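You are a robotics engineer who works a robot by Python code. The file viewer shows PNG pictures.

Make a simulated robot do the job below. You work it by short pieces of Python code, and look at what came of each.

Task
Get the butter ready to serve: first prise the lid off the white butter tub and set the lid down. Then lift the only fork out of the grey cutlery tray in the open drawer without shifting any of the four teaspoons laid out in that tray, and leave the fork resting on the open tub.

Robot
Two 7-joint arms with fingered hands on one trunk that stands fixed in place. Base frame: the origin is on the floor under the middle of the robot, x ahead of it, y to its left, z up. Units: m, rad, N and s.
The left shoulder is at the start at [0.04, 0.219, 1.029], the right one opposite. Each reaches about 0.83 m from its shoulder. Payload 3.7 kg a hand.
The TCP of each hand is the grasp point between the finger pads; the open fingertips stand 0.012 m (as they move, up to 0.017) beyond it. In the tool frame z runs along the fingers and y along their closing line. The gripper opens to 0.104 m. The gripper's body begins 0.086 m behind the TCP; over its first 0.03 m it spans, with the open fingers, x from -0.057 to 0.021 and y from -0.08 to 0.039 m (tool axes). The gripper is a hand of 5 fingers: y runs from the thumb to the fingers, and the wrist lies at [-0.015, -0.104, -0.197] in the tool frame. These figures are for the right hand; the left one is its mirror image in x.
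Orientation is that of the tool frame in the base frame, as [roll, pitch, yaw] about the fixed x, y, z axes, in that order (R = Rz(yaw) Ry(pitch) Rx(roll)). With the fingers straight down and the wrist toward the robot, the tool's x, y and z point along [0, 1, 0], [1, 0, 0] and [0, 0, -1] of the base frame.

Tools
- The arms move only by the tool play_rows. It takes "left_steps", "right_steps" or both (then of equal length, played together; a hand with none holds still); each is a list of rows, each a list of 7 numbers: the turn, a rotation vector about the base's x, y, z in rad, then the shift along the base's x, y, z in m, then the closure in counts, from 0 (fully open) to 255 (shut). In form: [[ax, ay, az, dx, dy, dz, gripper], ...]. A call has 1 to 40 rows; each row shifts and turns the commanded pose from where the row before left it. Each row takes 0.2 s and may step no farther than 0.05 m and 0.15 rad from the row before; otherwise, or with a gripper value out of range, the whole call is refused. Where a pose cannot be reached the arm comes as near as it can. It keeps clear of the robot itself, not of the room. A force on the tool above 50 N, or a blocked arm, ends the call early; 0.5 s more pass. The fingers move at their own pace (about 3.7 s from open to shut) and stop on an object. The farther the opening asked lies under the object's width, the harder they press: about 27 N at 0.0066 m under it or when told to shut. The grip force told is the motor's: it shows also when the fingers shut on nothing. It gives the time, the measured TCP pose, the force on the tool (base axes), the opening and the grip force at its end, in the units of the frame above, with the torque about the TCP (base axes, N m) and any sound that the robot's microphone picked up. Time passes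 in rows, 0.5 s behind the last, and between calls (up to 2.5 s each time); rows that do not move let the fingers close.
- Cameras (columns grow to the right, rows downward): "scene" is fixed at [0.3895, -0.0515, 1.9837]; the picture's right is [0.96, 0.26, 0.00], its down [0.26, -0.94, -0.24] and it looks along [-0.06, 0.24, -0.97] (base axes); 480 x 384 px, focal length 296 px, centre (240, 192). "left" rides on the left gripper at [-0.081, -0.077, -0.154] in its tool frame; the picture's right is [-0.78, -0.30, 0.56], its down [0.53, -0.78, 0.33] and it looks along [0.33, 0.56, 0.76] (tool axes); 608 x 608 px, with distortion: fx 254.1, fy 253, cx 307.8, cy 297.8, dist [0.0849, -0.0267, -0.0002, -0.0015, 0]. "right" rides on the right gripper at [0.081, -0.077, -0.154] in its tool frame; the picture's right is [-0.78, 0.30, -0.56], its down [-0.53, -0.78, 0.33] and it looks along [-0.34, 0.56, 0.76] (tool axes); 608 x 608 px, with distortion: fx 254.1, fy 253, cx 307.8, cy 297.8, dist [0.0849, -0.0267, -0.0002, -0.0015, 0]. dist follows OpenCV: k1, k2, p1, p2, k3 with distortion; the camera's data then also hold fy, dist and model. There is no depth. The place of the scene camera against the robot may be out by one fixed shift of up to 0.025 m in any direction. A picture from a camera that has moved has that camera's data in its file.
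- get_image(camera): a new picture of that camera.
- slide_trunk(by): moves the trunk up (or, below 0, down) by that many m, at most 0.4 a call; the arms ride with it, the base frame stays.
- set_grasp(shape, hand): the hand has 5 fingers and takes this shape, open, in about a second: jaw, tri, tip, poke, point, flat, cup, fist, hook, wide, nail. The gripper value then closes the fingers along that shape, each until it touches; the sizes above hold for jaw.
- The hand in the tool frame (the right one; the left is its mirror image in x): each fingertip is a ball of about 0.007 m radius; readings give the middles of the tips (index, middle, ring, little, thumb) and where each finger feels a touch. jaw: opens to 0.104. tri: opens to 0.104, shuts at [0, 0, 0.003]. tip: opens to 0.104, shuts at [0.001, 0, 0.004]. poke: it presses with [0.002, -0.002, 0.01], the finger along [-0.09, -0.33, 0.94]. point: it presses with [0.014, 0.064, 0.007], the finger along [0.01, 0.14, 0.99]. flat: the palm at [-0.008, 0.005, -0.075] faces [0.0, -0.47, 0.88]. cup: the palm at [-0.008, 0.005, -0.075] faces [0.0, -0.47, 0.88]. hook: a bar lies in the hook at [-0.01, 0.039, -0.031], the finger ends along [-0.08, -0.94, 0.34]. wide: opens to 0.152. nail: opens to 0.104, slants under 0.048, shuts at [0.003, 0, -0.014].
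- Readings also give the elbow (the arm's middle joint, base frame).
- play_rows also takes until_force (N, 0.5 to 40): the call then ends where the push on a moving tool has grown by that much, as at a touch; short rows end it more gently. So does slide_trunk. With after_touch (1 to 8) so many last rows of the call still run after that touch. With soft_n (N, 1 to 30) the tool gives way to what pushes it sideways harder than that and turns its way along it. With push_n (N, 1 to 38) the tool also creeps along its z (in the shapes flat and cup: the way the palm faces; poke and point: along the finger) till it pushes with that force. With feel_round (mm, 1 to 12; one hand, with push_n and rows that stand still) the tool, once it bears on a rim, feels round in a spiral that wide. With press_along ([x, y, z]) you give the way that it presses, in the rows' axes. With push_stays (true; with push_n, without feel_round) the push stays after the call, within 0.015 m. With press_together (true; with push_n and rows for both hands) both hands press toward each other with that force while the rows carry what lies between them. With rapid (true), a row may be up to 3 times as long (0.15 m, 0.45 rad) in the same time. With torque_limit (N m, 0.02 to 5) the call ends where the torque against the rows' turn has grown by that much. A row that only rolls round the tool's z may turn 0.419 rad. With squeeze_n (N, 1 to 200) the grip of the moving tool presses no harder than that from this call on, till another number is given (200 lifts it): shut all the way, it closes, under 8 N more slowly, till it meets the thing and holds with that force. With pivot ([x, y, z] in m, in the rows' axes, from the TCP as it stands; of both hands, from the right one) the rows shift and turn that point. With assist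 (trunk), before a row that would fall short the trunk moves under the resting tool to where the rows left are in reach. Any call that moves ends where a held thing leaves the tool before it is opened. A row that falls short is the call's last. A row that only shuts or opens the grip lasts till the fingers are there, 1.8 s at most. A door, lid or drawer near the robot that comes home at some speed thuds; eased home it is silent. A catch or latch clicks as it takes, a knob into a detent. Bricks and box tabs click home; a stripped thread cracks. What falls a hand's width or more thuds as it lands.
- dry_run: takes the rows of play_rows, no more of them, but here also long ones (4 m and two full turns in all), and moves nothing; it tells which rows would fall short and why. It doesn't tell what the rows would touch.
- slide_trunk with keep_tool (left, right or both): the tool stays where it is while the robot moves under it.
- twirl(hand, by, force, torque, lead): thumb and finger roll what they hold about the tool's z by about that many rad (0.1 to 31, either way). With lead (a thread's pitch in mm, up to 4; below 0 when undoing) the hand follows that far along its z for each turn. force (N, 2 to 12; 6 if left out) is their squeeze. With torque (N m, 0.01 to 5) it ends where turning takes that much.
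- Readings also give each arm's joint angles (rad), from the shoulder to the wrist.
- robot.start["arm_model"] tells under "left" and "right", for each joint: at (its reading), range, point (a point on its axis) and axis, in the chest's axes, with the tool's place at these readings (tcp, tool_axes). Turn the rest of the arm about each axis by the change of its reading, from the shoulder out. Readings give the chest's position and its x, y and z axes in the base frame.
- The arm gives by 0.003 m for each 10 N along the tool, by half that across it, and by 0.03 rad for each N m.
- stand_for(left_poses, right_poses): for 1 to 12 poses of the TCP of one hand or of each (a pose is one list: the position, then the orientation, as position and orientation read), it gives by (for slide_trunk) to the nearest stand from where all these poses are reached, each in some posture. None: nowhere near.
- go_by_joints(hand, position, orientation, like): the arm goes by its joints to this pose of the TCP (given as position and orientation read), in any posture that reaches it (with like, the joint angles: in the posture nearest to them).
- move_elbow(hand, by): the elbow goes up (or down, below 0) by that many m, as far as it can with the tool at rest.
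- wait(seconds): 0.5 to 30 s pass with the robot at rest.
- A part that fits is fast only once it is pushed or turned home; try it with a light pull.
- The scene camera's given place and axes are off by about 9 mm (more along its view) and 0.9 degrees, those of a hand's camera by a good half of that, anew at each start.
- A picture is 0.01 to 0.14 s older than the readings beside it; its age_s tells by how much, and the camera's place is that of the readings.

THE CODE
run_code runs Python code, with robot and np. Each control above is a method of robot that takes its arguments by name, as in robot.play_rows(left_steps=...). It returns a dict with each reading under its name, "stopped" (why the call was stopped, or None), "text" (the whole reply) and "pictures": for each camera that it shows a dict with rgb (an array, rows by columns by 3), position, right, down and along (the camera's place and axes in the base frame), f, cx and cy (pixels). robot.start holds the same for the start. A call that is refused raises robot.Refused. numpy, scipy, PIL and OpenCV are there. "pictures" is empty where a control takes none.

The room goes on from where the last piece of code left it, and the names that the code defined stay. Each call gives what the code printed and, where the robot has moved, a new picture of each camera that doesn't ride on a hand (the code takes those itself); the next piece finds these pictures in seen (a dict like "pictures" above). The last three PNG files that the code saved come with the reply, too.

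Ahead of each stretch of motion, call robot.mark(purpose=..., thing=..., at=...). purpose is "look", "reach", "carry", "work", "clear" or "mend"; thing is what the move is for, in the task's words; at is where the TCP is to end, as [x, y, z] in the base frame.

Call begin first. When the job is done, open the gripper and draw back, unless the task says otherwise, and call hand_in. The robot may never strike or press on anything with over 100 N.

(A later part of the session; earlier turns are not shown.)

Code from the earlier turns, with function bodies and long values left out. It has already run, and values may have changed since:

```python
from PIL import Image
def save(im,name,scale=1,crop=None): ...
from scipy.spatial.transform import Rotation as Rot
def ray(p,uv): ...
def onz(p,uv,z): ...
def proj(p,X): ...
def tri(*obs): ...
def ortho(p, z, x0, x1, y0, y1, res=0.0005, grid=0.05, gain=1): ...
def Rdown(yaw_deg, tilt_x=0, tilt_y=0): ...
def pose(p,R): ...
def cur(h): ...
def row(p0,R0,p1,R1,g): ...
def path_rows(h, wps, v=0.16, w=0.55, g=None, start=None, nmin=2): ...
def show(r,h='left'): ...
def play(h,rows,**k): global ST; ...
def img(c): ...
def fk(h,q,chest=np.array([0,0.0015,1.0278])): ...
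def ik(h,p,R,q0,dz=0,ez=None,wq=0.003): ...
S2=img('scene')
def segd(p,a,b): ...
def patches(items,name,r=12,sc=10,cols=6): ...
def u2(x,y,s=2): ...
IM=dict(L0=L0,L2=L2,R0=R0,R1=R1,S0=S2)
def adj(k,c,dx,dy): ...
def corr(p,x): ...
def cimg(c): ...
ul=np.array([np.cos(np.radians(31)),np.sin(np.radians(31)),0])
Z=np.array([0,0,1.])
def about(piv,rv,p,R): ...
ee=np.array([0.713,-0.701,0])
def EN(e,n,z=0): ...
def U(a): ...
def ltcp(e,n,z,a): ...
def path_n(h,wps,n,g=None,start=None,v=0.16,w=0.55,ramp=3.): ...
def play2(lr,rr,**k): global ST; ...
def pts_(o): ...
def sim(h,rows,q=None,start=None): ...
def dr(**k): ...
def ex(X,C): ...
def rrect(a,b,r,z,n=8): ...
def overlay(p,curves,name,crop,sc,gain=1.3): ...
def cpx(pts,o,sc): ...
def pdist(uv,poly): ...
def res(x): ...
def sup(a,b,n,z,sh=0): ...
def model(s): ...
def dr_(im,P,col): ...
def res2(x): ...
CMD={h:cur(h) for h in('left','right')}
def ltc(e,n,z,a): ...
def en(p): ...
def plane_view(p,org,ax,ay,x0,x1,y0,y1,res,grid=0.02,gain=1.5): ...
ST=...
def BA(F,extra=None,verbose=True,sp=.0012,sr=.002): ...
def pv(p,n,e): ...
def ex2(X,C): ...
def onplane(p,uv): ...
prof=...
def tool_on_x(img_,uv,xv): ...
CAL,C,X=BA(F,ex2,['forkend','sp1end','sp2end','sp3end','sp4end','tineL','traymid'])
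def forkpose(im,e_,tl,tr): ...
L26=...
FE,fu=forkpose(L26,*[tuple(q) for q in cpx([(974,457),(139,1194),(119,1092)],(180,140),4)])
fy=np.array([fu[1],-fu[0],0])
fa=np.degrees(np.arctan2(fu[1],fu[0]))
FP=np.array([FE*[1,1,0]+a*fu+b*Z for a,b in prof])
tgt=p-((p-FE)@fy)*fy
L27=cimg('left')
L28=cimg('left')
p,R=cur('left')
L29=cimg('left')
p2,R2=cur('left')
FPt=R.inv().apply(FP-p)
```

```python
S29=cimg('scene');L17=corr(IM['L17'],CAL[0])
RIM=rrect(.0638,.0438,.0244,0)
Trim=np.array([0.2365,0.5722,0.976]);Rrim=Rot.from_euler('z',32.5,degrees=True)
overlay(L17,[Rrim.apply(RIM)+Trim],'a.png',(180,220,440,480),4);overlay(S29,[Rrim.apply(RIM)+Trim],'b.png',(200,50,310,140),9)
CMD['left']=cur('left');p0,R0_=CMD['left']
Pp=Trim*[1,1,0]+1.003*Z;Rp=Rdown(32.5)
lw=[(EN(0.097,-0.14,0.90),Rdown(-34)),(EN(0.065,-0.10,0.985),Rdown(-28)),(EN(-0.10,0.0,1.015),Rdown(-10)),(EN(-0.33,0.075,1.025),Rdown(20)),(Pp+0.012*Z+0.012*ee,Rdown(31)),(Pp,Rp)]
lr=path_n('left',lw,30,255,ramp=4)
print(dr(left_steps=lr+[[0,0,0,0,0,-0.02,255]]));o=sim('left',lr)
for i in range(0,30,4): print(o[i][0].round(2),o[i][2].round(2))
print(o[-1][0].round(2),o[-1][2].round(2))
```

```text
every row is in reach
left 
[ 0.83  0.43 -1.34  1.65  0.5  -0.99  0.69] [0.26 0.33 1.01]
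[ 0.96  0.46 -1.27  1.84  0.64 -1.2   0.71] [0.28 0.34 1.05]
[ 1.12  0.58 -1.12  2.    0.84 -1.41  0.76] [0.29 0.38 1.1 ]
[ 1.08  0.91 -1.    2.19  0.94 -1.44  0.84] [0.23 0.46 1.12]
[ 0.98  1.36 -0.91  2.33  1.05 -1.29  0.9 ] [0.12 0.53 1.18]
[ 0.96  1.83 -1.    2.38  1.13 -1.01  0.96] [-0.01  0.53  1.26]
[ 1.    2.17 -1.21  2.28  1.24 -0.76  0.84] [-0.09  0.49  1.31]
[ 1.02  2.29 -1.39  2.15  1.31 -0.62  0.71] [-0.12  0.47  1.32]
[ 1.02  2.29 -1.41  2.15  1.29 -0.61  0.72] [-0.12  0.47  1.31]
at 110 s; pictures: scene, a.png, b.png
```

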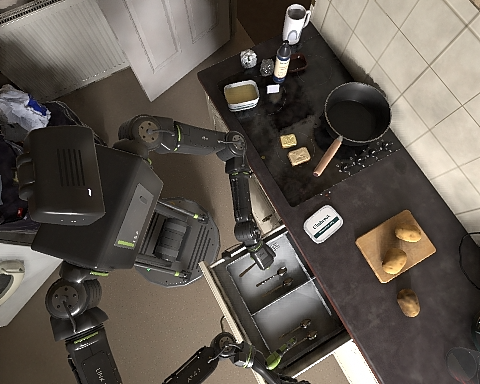

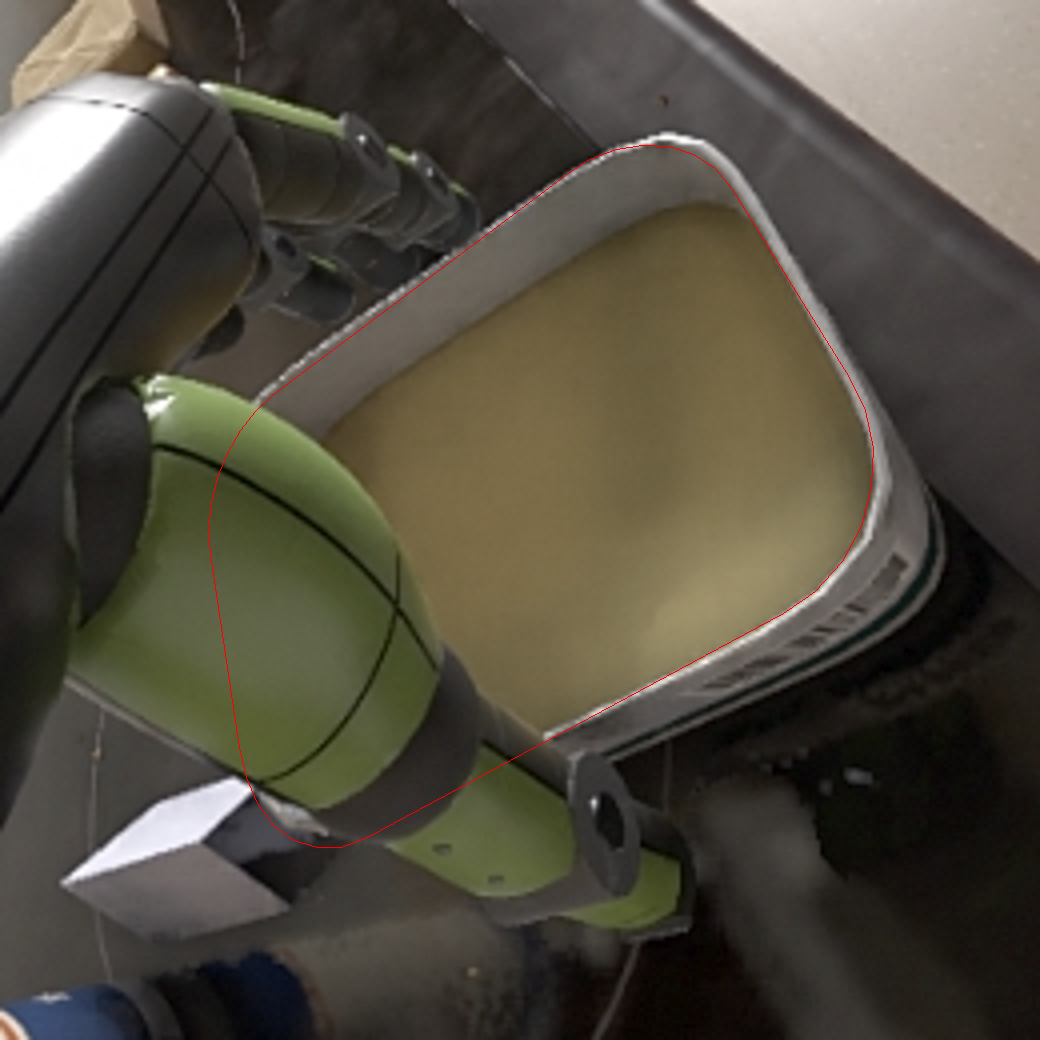

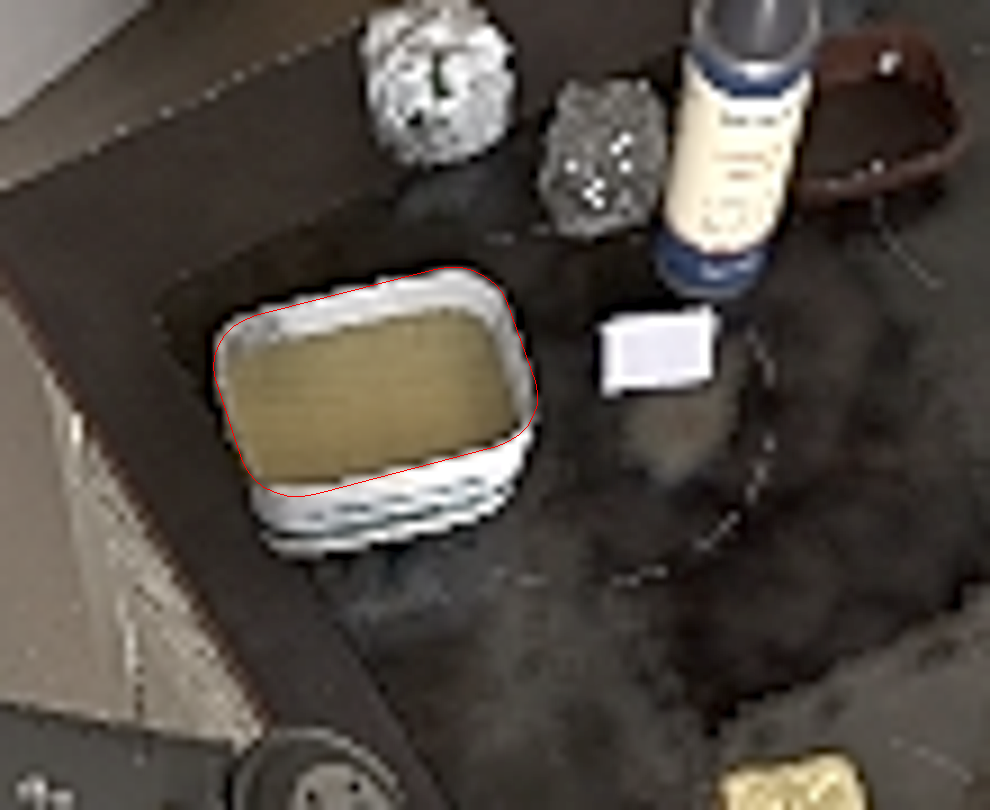

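```python
r=play('left',lr)
L30=cimg('left');S30=cimg('scene');p2,R2=cur('left')
overlay(L30,[Rrim.apply(RIM)+Trim,R2.apply(FPt)+p2],'a.png',(160,200,520,560),3);overlay(S30,[],'b.png',(180,30,330,150),7)
```

```text
t: 118.2
left_position: [0.2353, 0.5725, 1.0027]
left_orientation: [3.138, 0.01, 2.134]
left_ft_force: [0.0, 0.1, -1.2]
left_moment: [0.01, 0.03, -0.02]
left_opening: 0.0024
left_grasp_force: 5.2
left_shape: tri
left_fingertips: [[-0.0085, 0.0078, 0.0036], [0.0089, 0.0083, 0.0046], [0.025, -0.0049, -0.0641], [0.037, -0.0062, -0.0687], [0.0009, -0.0111, 0.0027]]
left_touch: [[-0.0083, 0.0027, 0.0044], [0.0098, 0.0034, 0.0043], -, -, [-0.0007, -0.0036, 0.0032]]
left_joint angles: [0.977, 2.306, -1.4, 2.154, 1.302, -0.56, 0.724]
left_elbow: [-0.1246, 0.466, 1.3218]
left joints allow a turn about the tool's z of: [0.0, -2.269]
trunk travel left (down, up): [-0.446, 0.025]
chest position: [0.0008, 0.0012, 1.2082]
at 118 s; pictures: scene, a.png, b.png
```

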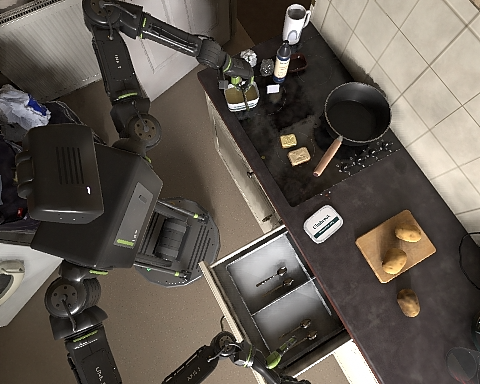

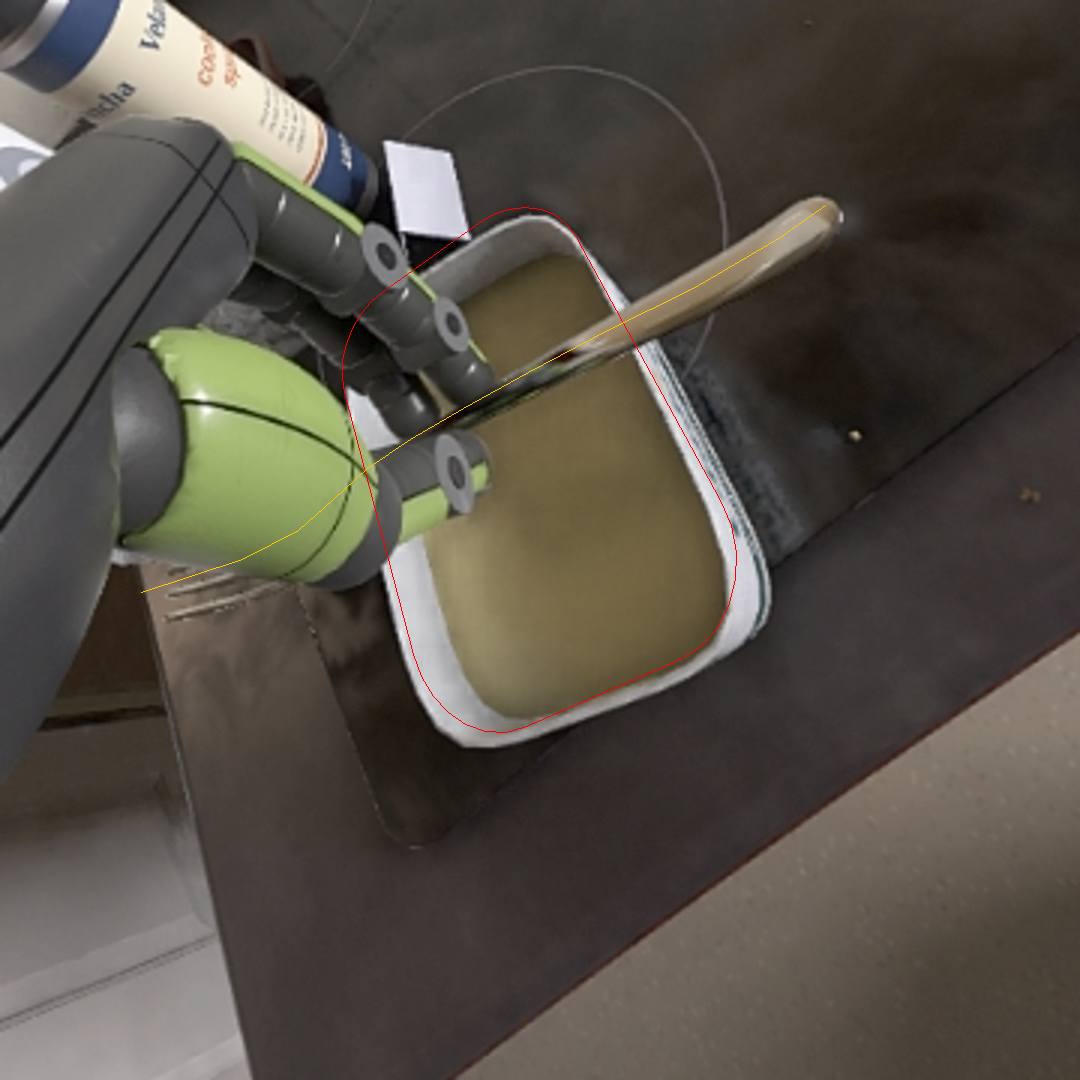

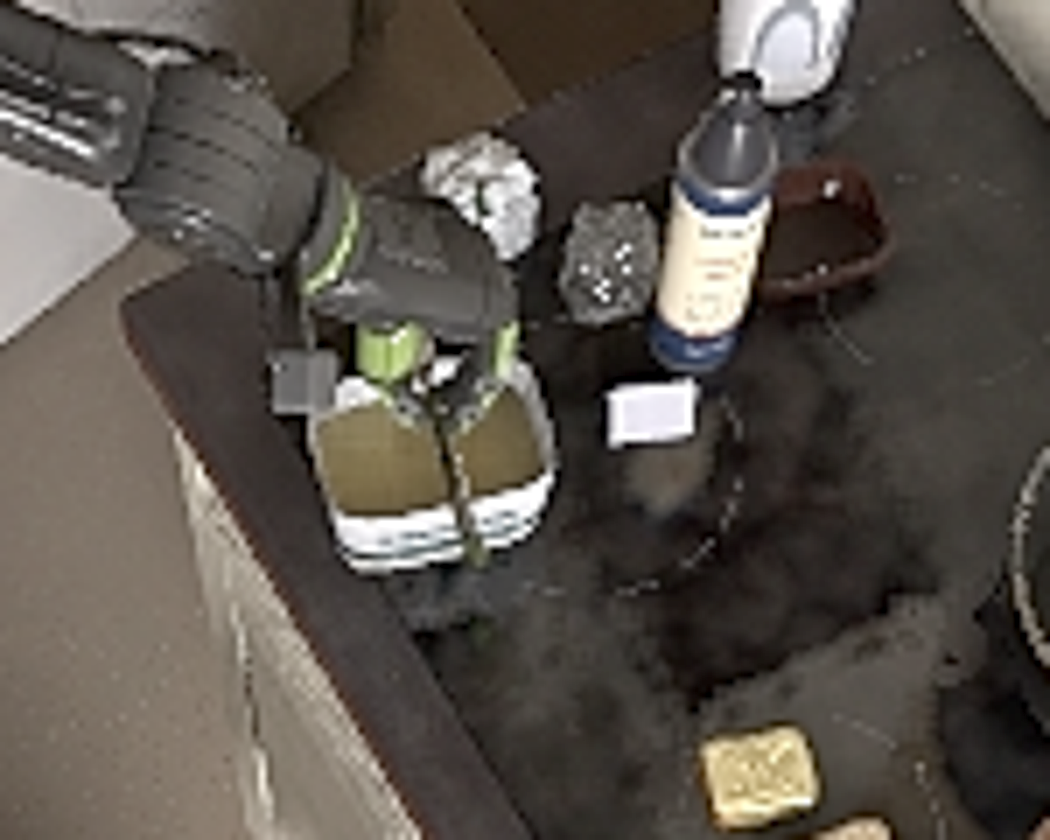

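```python
d=-0.001*ul
r=play('left',[[0,0,0,float(d[0]),float(d[1]),-0.005,255]]*2+[[0,0,0,0,0,-0.002,255]]*6,until_force=1.8)
L31=cimg('left');p2,R2=cur('left')
overlay(L31,[Rrim.apply(RIM)+Trim],'a.png',(180,220,480,520),4)
```

```text
t: 122.3
left_position: [0.2334, 0.5719, 0.985]
left_orientation: [3.139, 0.008, 2.134]
left_ft_force: [-0.2, -0.2, 0.6]
left_moment: [-0.03, -0.02, -0.01]
left_opening: 0.0016
left_grasp_force: 4.4
left_shape: tri
left_fingertips: [[-0.0085, 0.0078, 0.0036], [0.0089, 0.0083, 0.0046], [0.025, -0.0049, -0.0641], [0.037, -0.0062, -0.0687], [0.0002, -0.0107, 0.0029]]
left_touch: [[-0.0088, 0.0034, 0.0041], [0.0085, 0.003, 0.0037], -, -, [-0.0001, -0.0044, 0.0029]]
left_joint angles: [0.991, 2.285, -1.461, 2.155, 1.215, -0.534, 0.78]
left_elbow: [-0.1181, 0.4746, 1.3144]
left joints allow a turn about the tool's z of: [0.0, -2.269]
trunk travel left (down, up): [-0.446, 0.025]
chest position: [0.0007, 0.0011, 1.2082]
stopped in row 8 (left hand): the force on the tool changed by as much as was asked; the commanded pose now lies on the row's line, as far along as the tool got
at 122 s; pictures: scene, a.png
```

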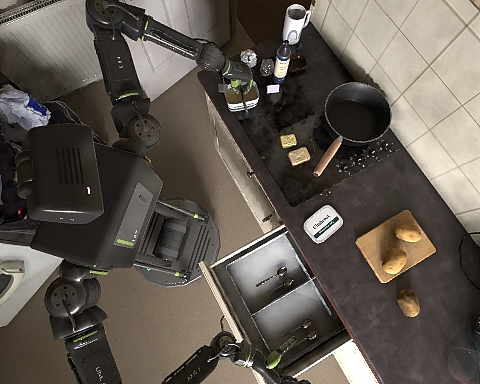

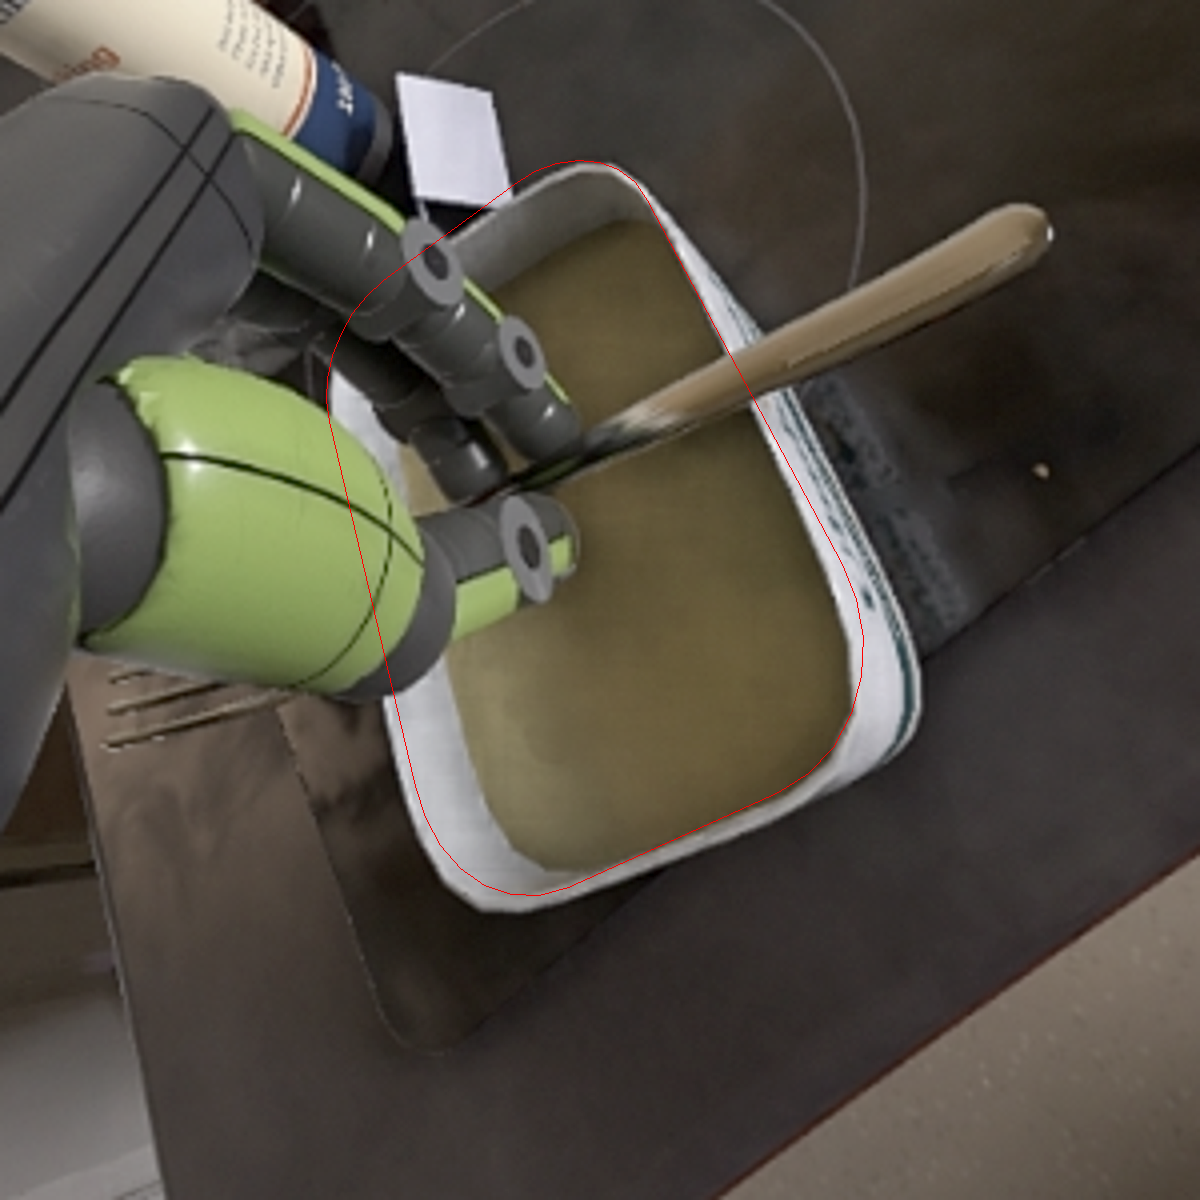

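```python
Pend=np.array([0.265,0.485,1.11])
robot.mark(purpose='clear',thing='fork',at=[float(v) for v in Pend])
r=play('left',[[0]*6+[190]]*2)
L32=cimg('left')
overlay(L32,[],'a.png',(180,220,480,520),4)
```

```text
t: 124.8
left_position: [0.2333, 0.5693, 0.985]
left_orientation: [3.139, 0.008, 2.134]
left_ft_force: [0.2, 0.3, -0.7]
left_mean force: [-0.05, -0.01, -0.04]
left_moment: [0.01, -0.01, 0.01]
left_opening: 0.0254
left_grasp_force: 0.0
left_shape: tri
left_fingertips: [[-0.0086, 0.0211, 0.0044], [0.0079, 0.0215, 0.0043], [0.0251, -0.0071, -0.0547], [0.0362, -0.0087, -0.0622], [-0.0003, -0.0216, 0.0034]]
left_joint angles: [0.993, 2.285, -1.463, 2.161, 1.206, -0.538, 0.791]
left_elbow: [-0.1181, 0.4746, 1.3144]
left joints allow a turn about the tool's z of: [0.0, -2.269]
trunk travel left (down, up): [-0.446, 0.025]
chest position: [0.0008, 0.0011, 1.2082]
at 125 s; pictures: scene, a.png
```

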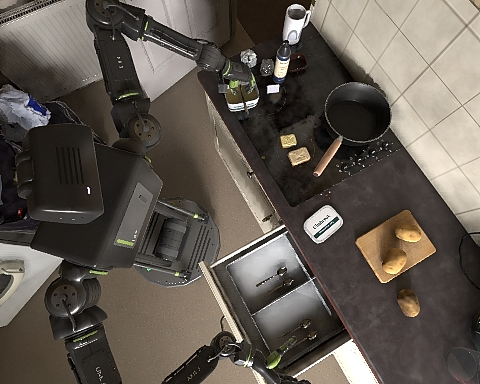

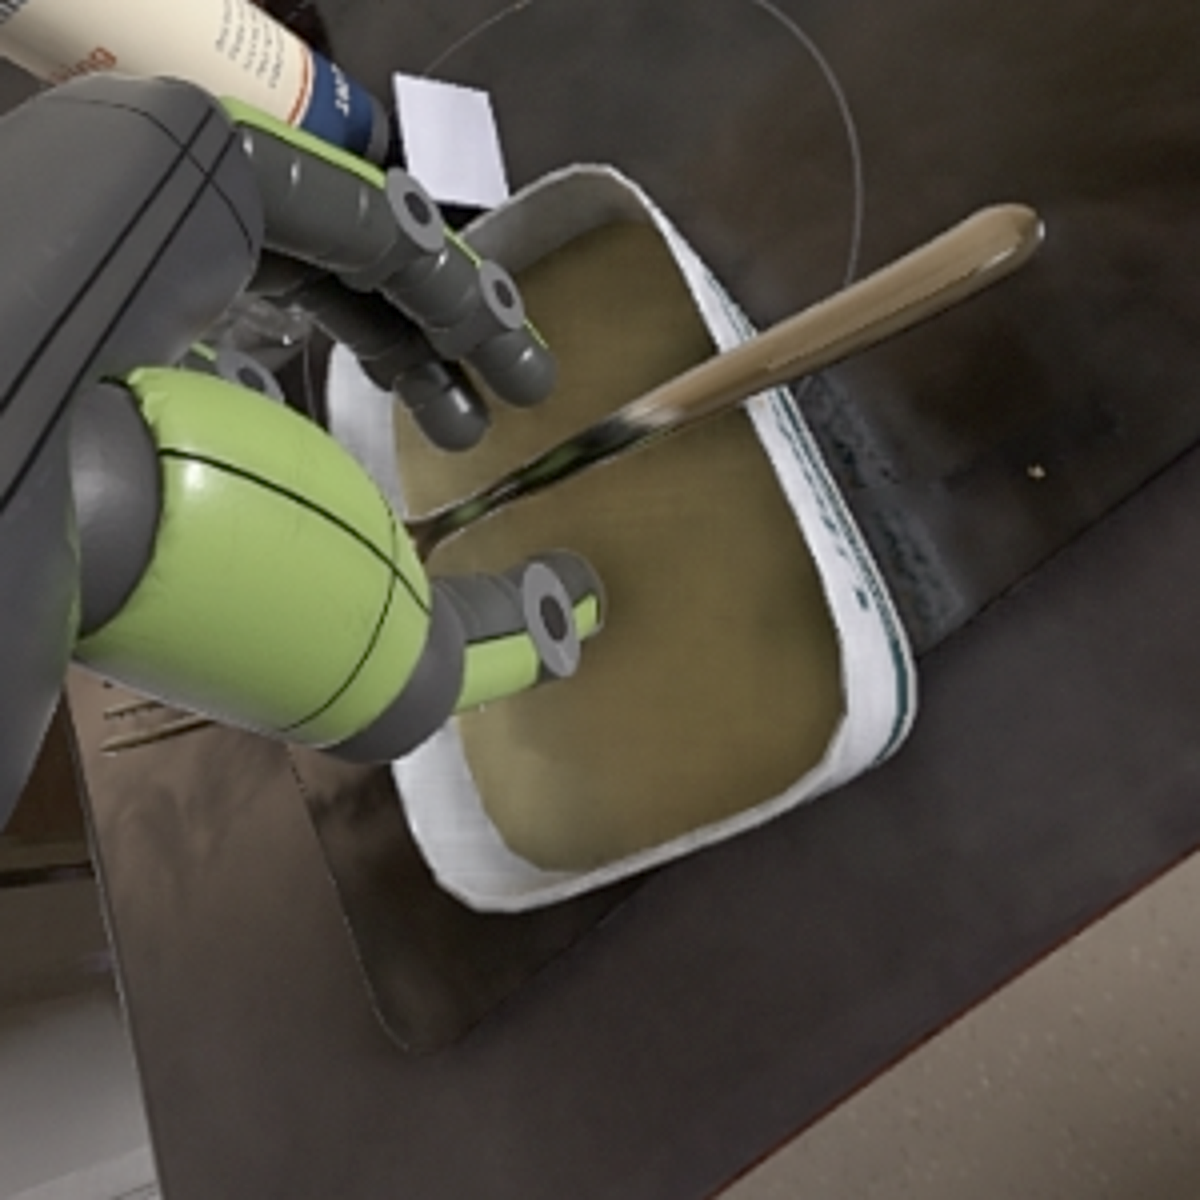

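```python
p0,R0_=CMD['left']
Pend=np.array([0.33,0.44,1.13]);robot.mark(purpose='clear',thing='fork',at=[float(v) for v in Pend])
lr=path_n('left',[(p0+0.05*Z,R0_),(Pend,Rdown(15))],12,0,ramp=3)
for q in lr[:2]: q[6]=190
t=dr(left_steps=lr);print(t)
if t.startswith('every'):
    r=play('left',lr)
    L33=cimg('left');S33=cimg('scene');save(L33,'a.png',2)
    up=lambda p,c,s: np.array(Image.fromarray(np.array(p['rgb']).astype(np.uint8)).crop(c).resize(((c[2]-c[0])*s,(c[3]-c[1])*s),Image.BICUBIC))
    save(np.hstack([up(S2,(190,0,450,384),3),up(S33,(190,0,450,384),3)]),'b.png')
    D=np.abs(np.array(S2['rgb']).astype(int)-np.array(S33['rgb']).astype(int)).clip(0,85)*3
    save(D,'c.png',3,(190,0,450,384))
```

```text
every row is in reach
left 
t: 127.7
left_position: [0.33, 0.4389, 1.1304]
left_orientation: [3.14, -0.002, 1.836]
left_ft_force: [0.1, -0.7, 0.2]
left_moment: [0.0, 0.02, 0.0]
left_opening: 0.0974
left_grasp_force: 0.0
left_shape: tri
left_fingertips: [[-0.0094, 0.0589, 0.0032], [0.0077, 0.0591, 0.0033], [0.0251, -0.0071, -0.0547], [0.0362, -0.0087, -0.0622], [0.0004, -0.0603, 0.0022]]
left_joint angles: [0.712, 2.196, -0.585, 2.248, 1.67, -0.915, 0.682]
left_elbow: [-0.0609, 0.4828, 1.3512]
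left joints allow a turn about the tool's z of: [1.92, -2.618]
trunk travel left (down, up): [-0.446, 0.025]
chest position: [0.0013, 0.0008, 1.2082]
at 128 s; pictures: scene, a.png, b.png, c.png
```

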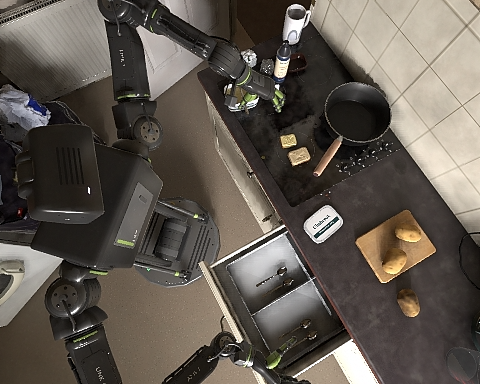

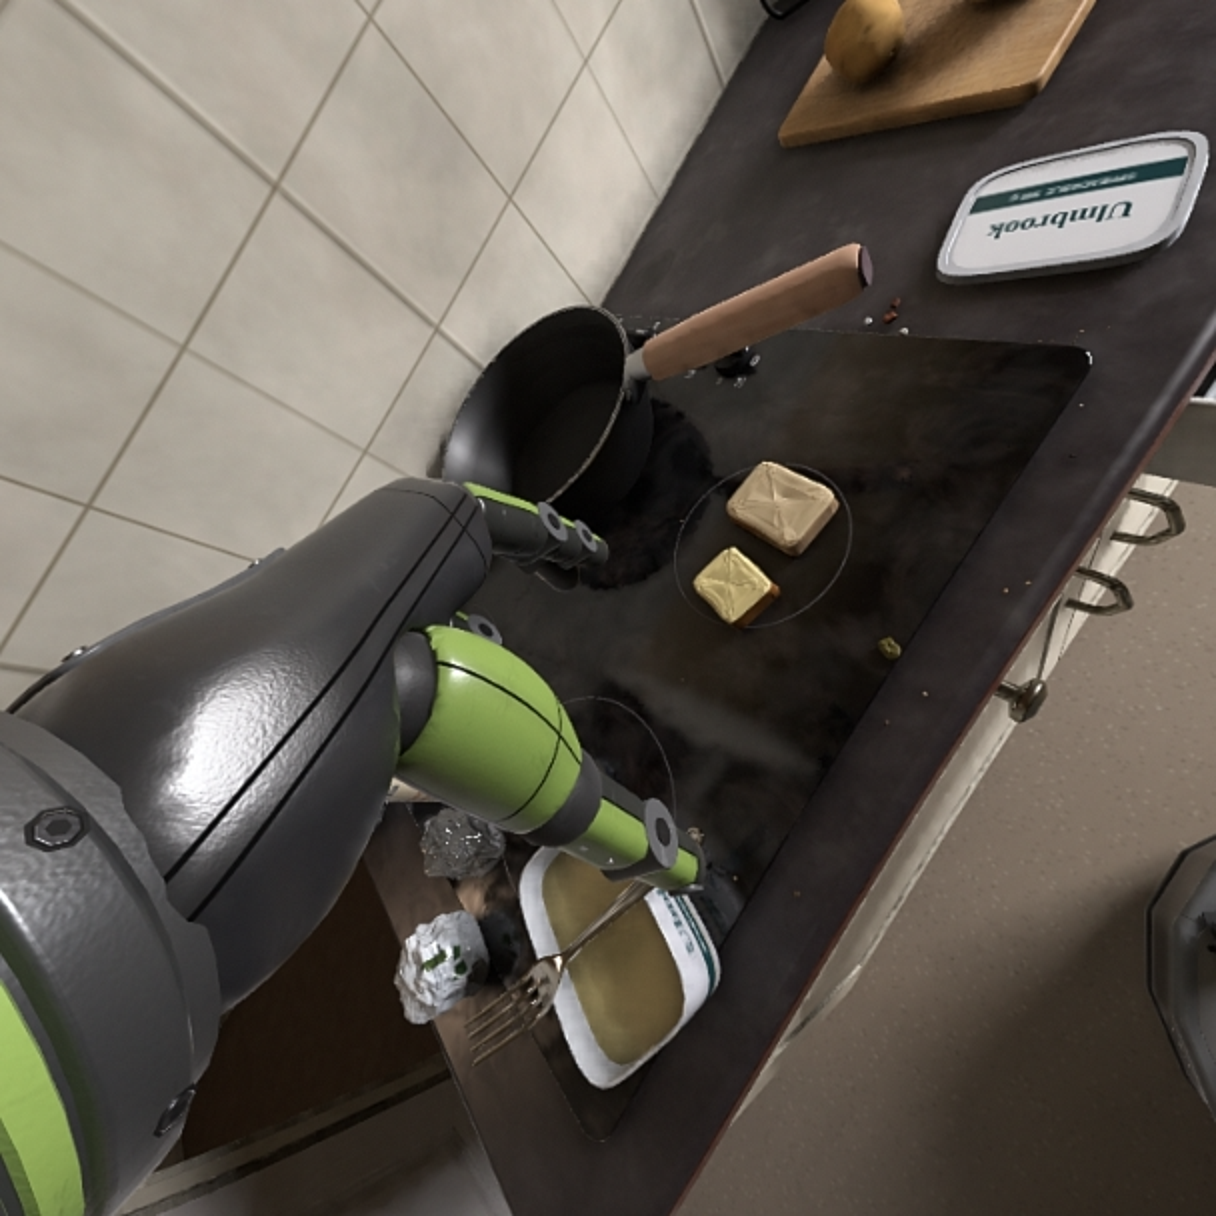

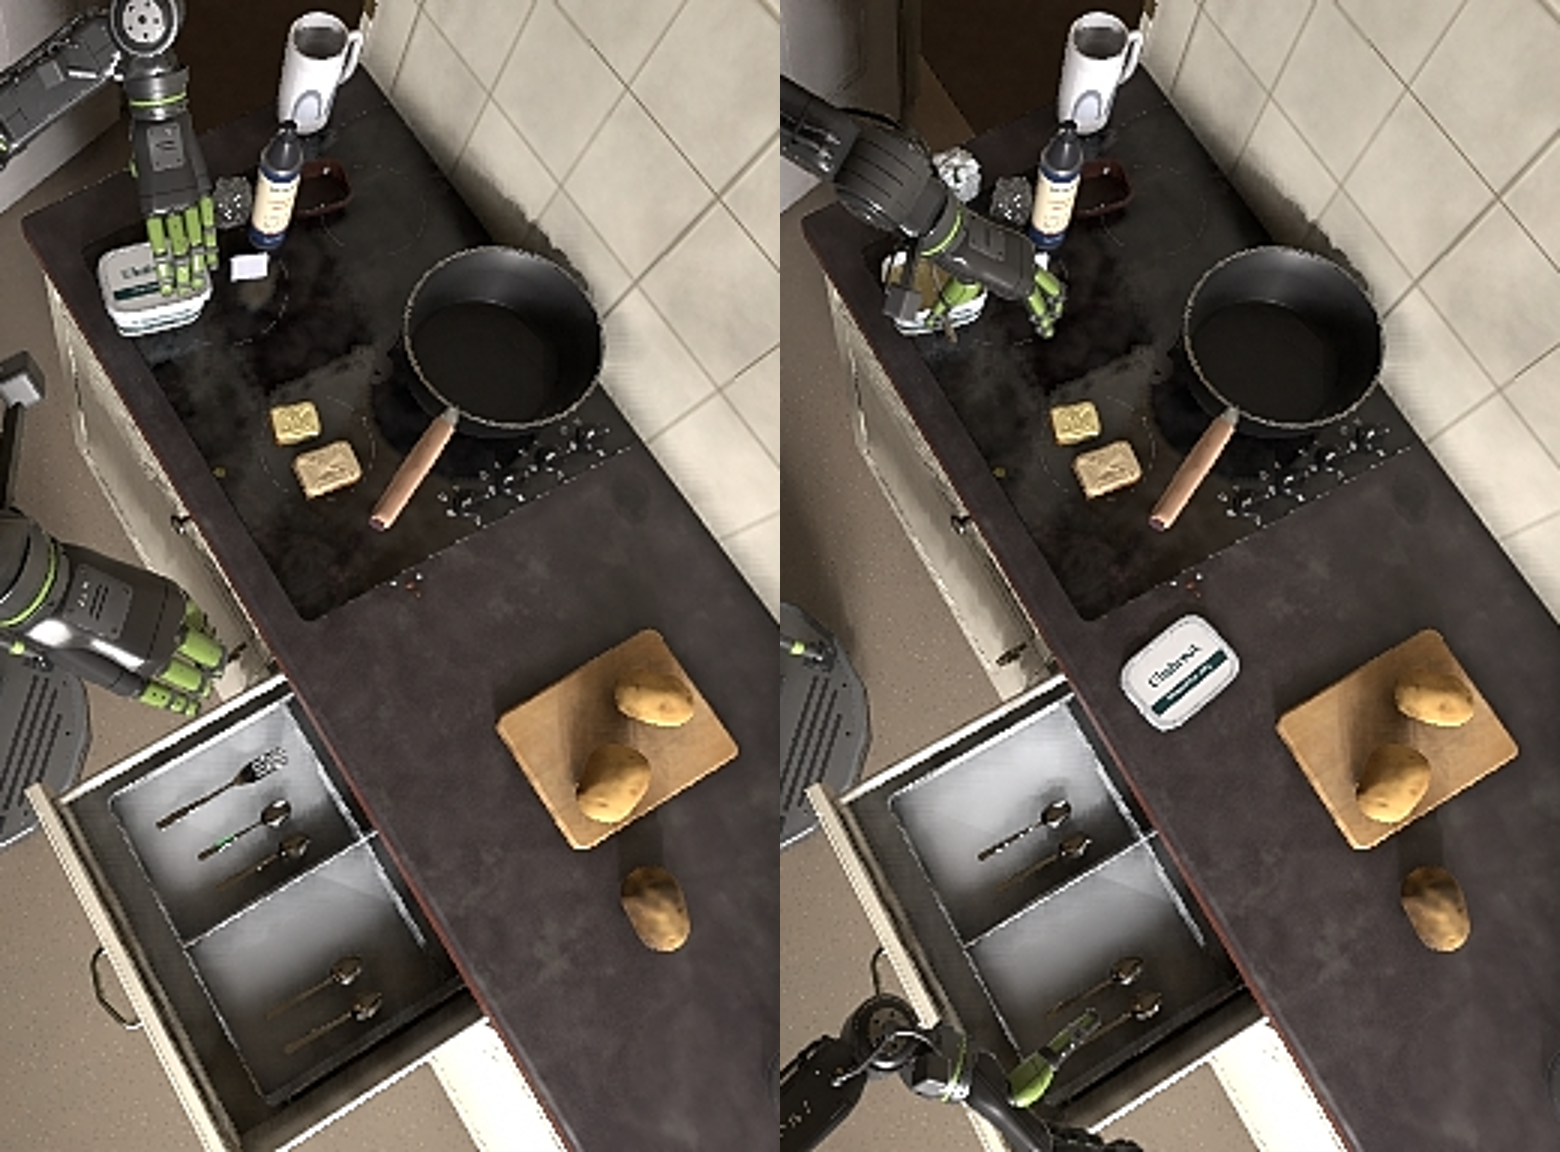

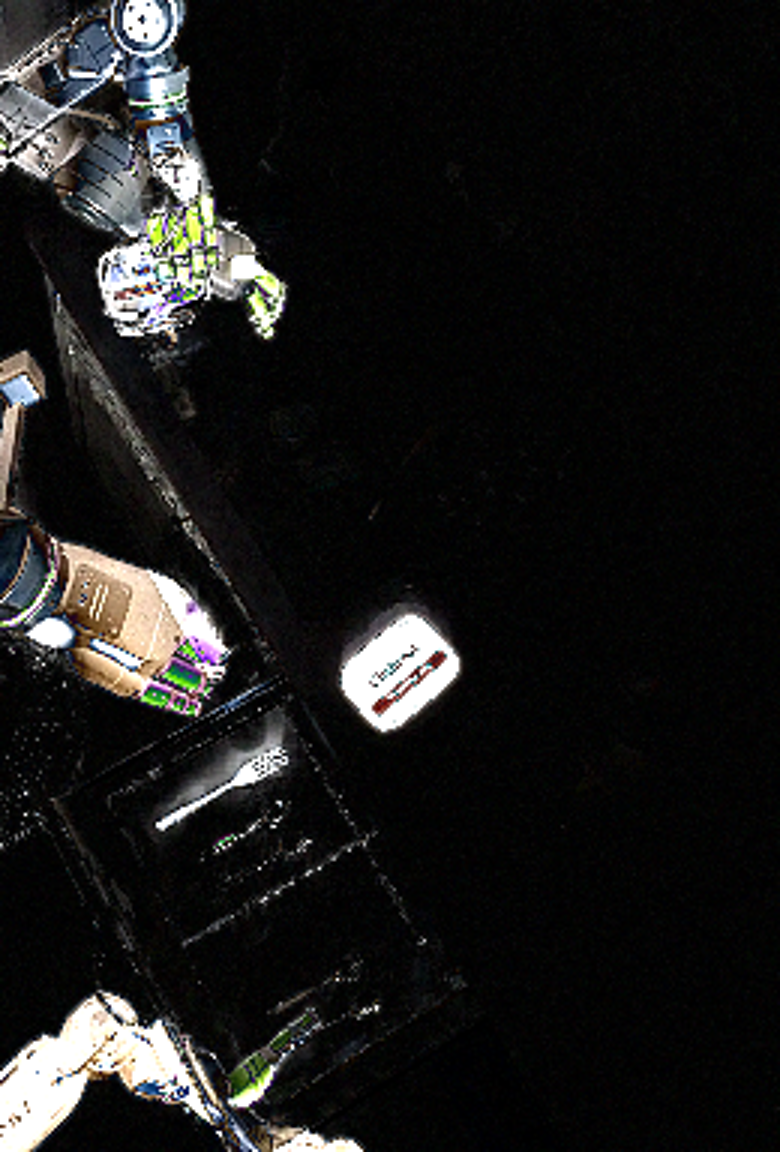

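```python
L34=cimg('left')
save(np.hstack([up(L33,(190,390,390,570),4),up(L34,(190,390,390,570),4)]),'a.png')
```

```text
at 130 s; pictures: a.png
```

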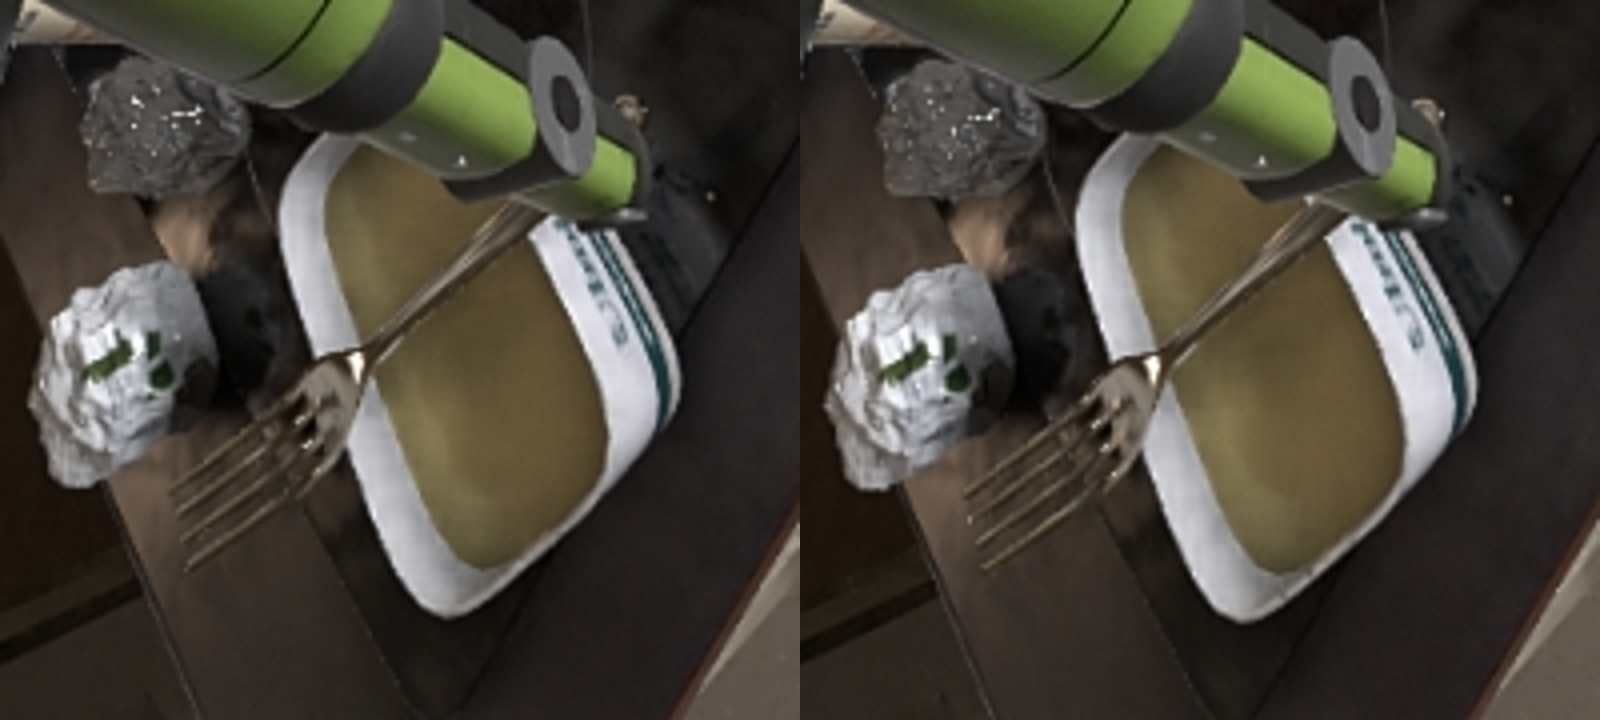

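Request:
hand_in()

```text
Handed in.
```

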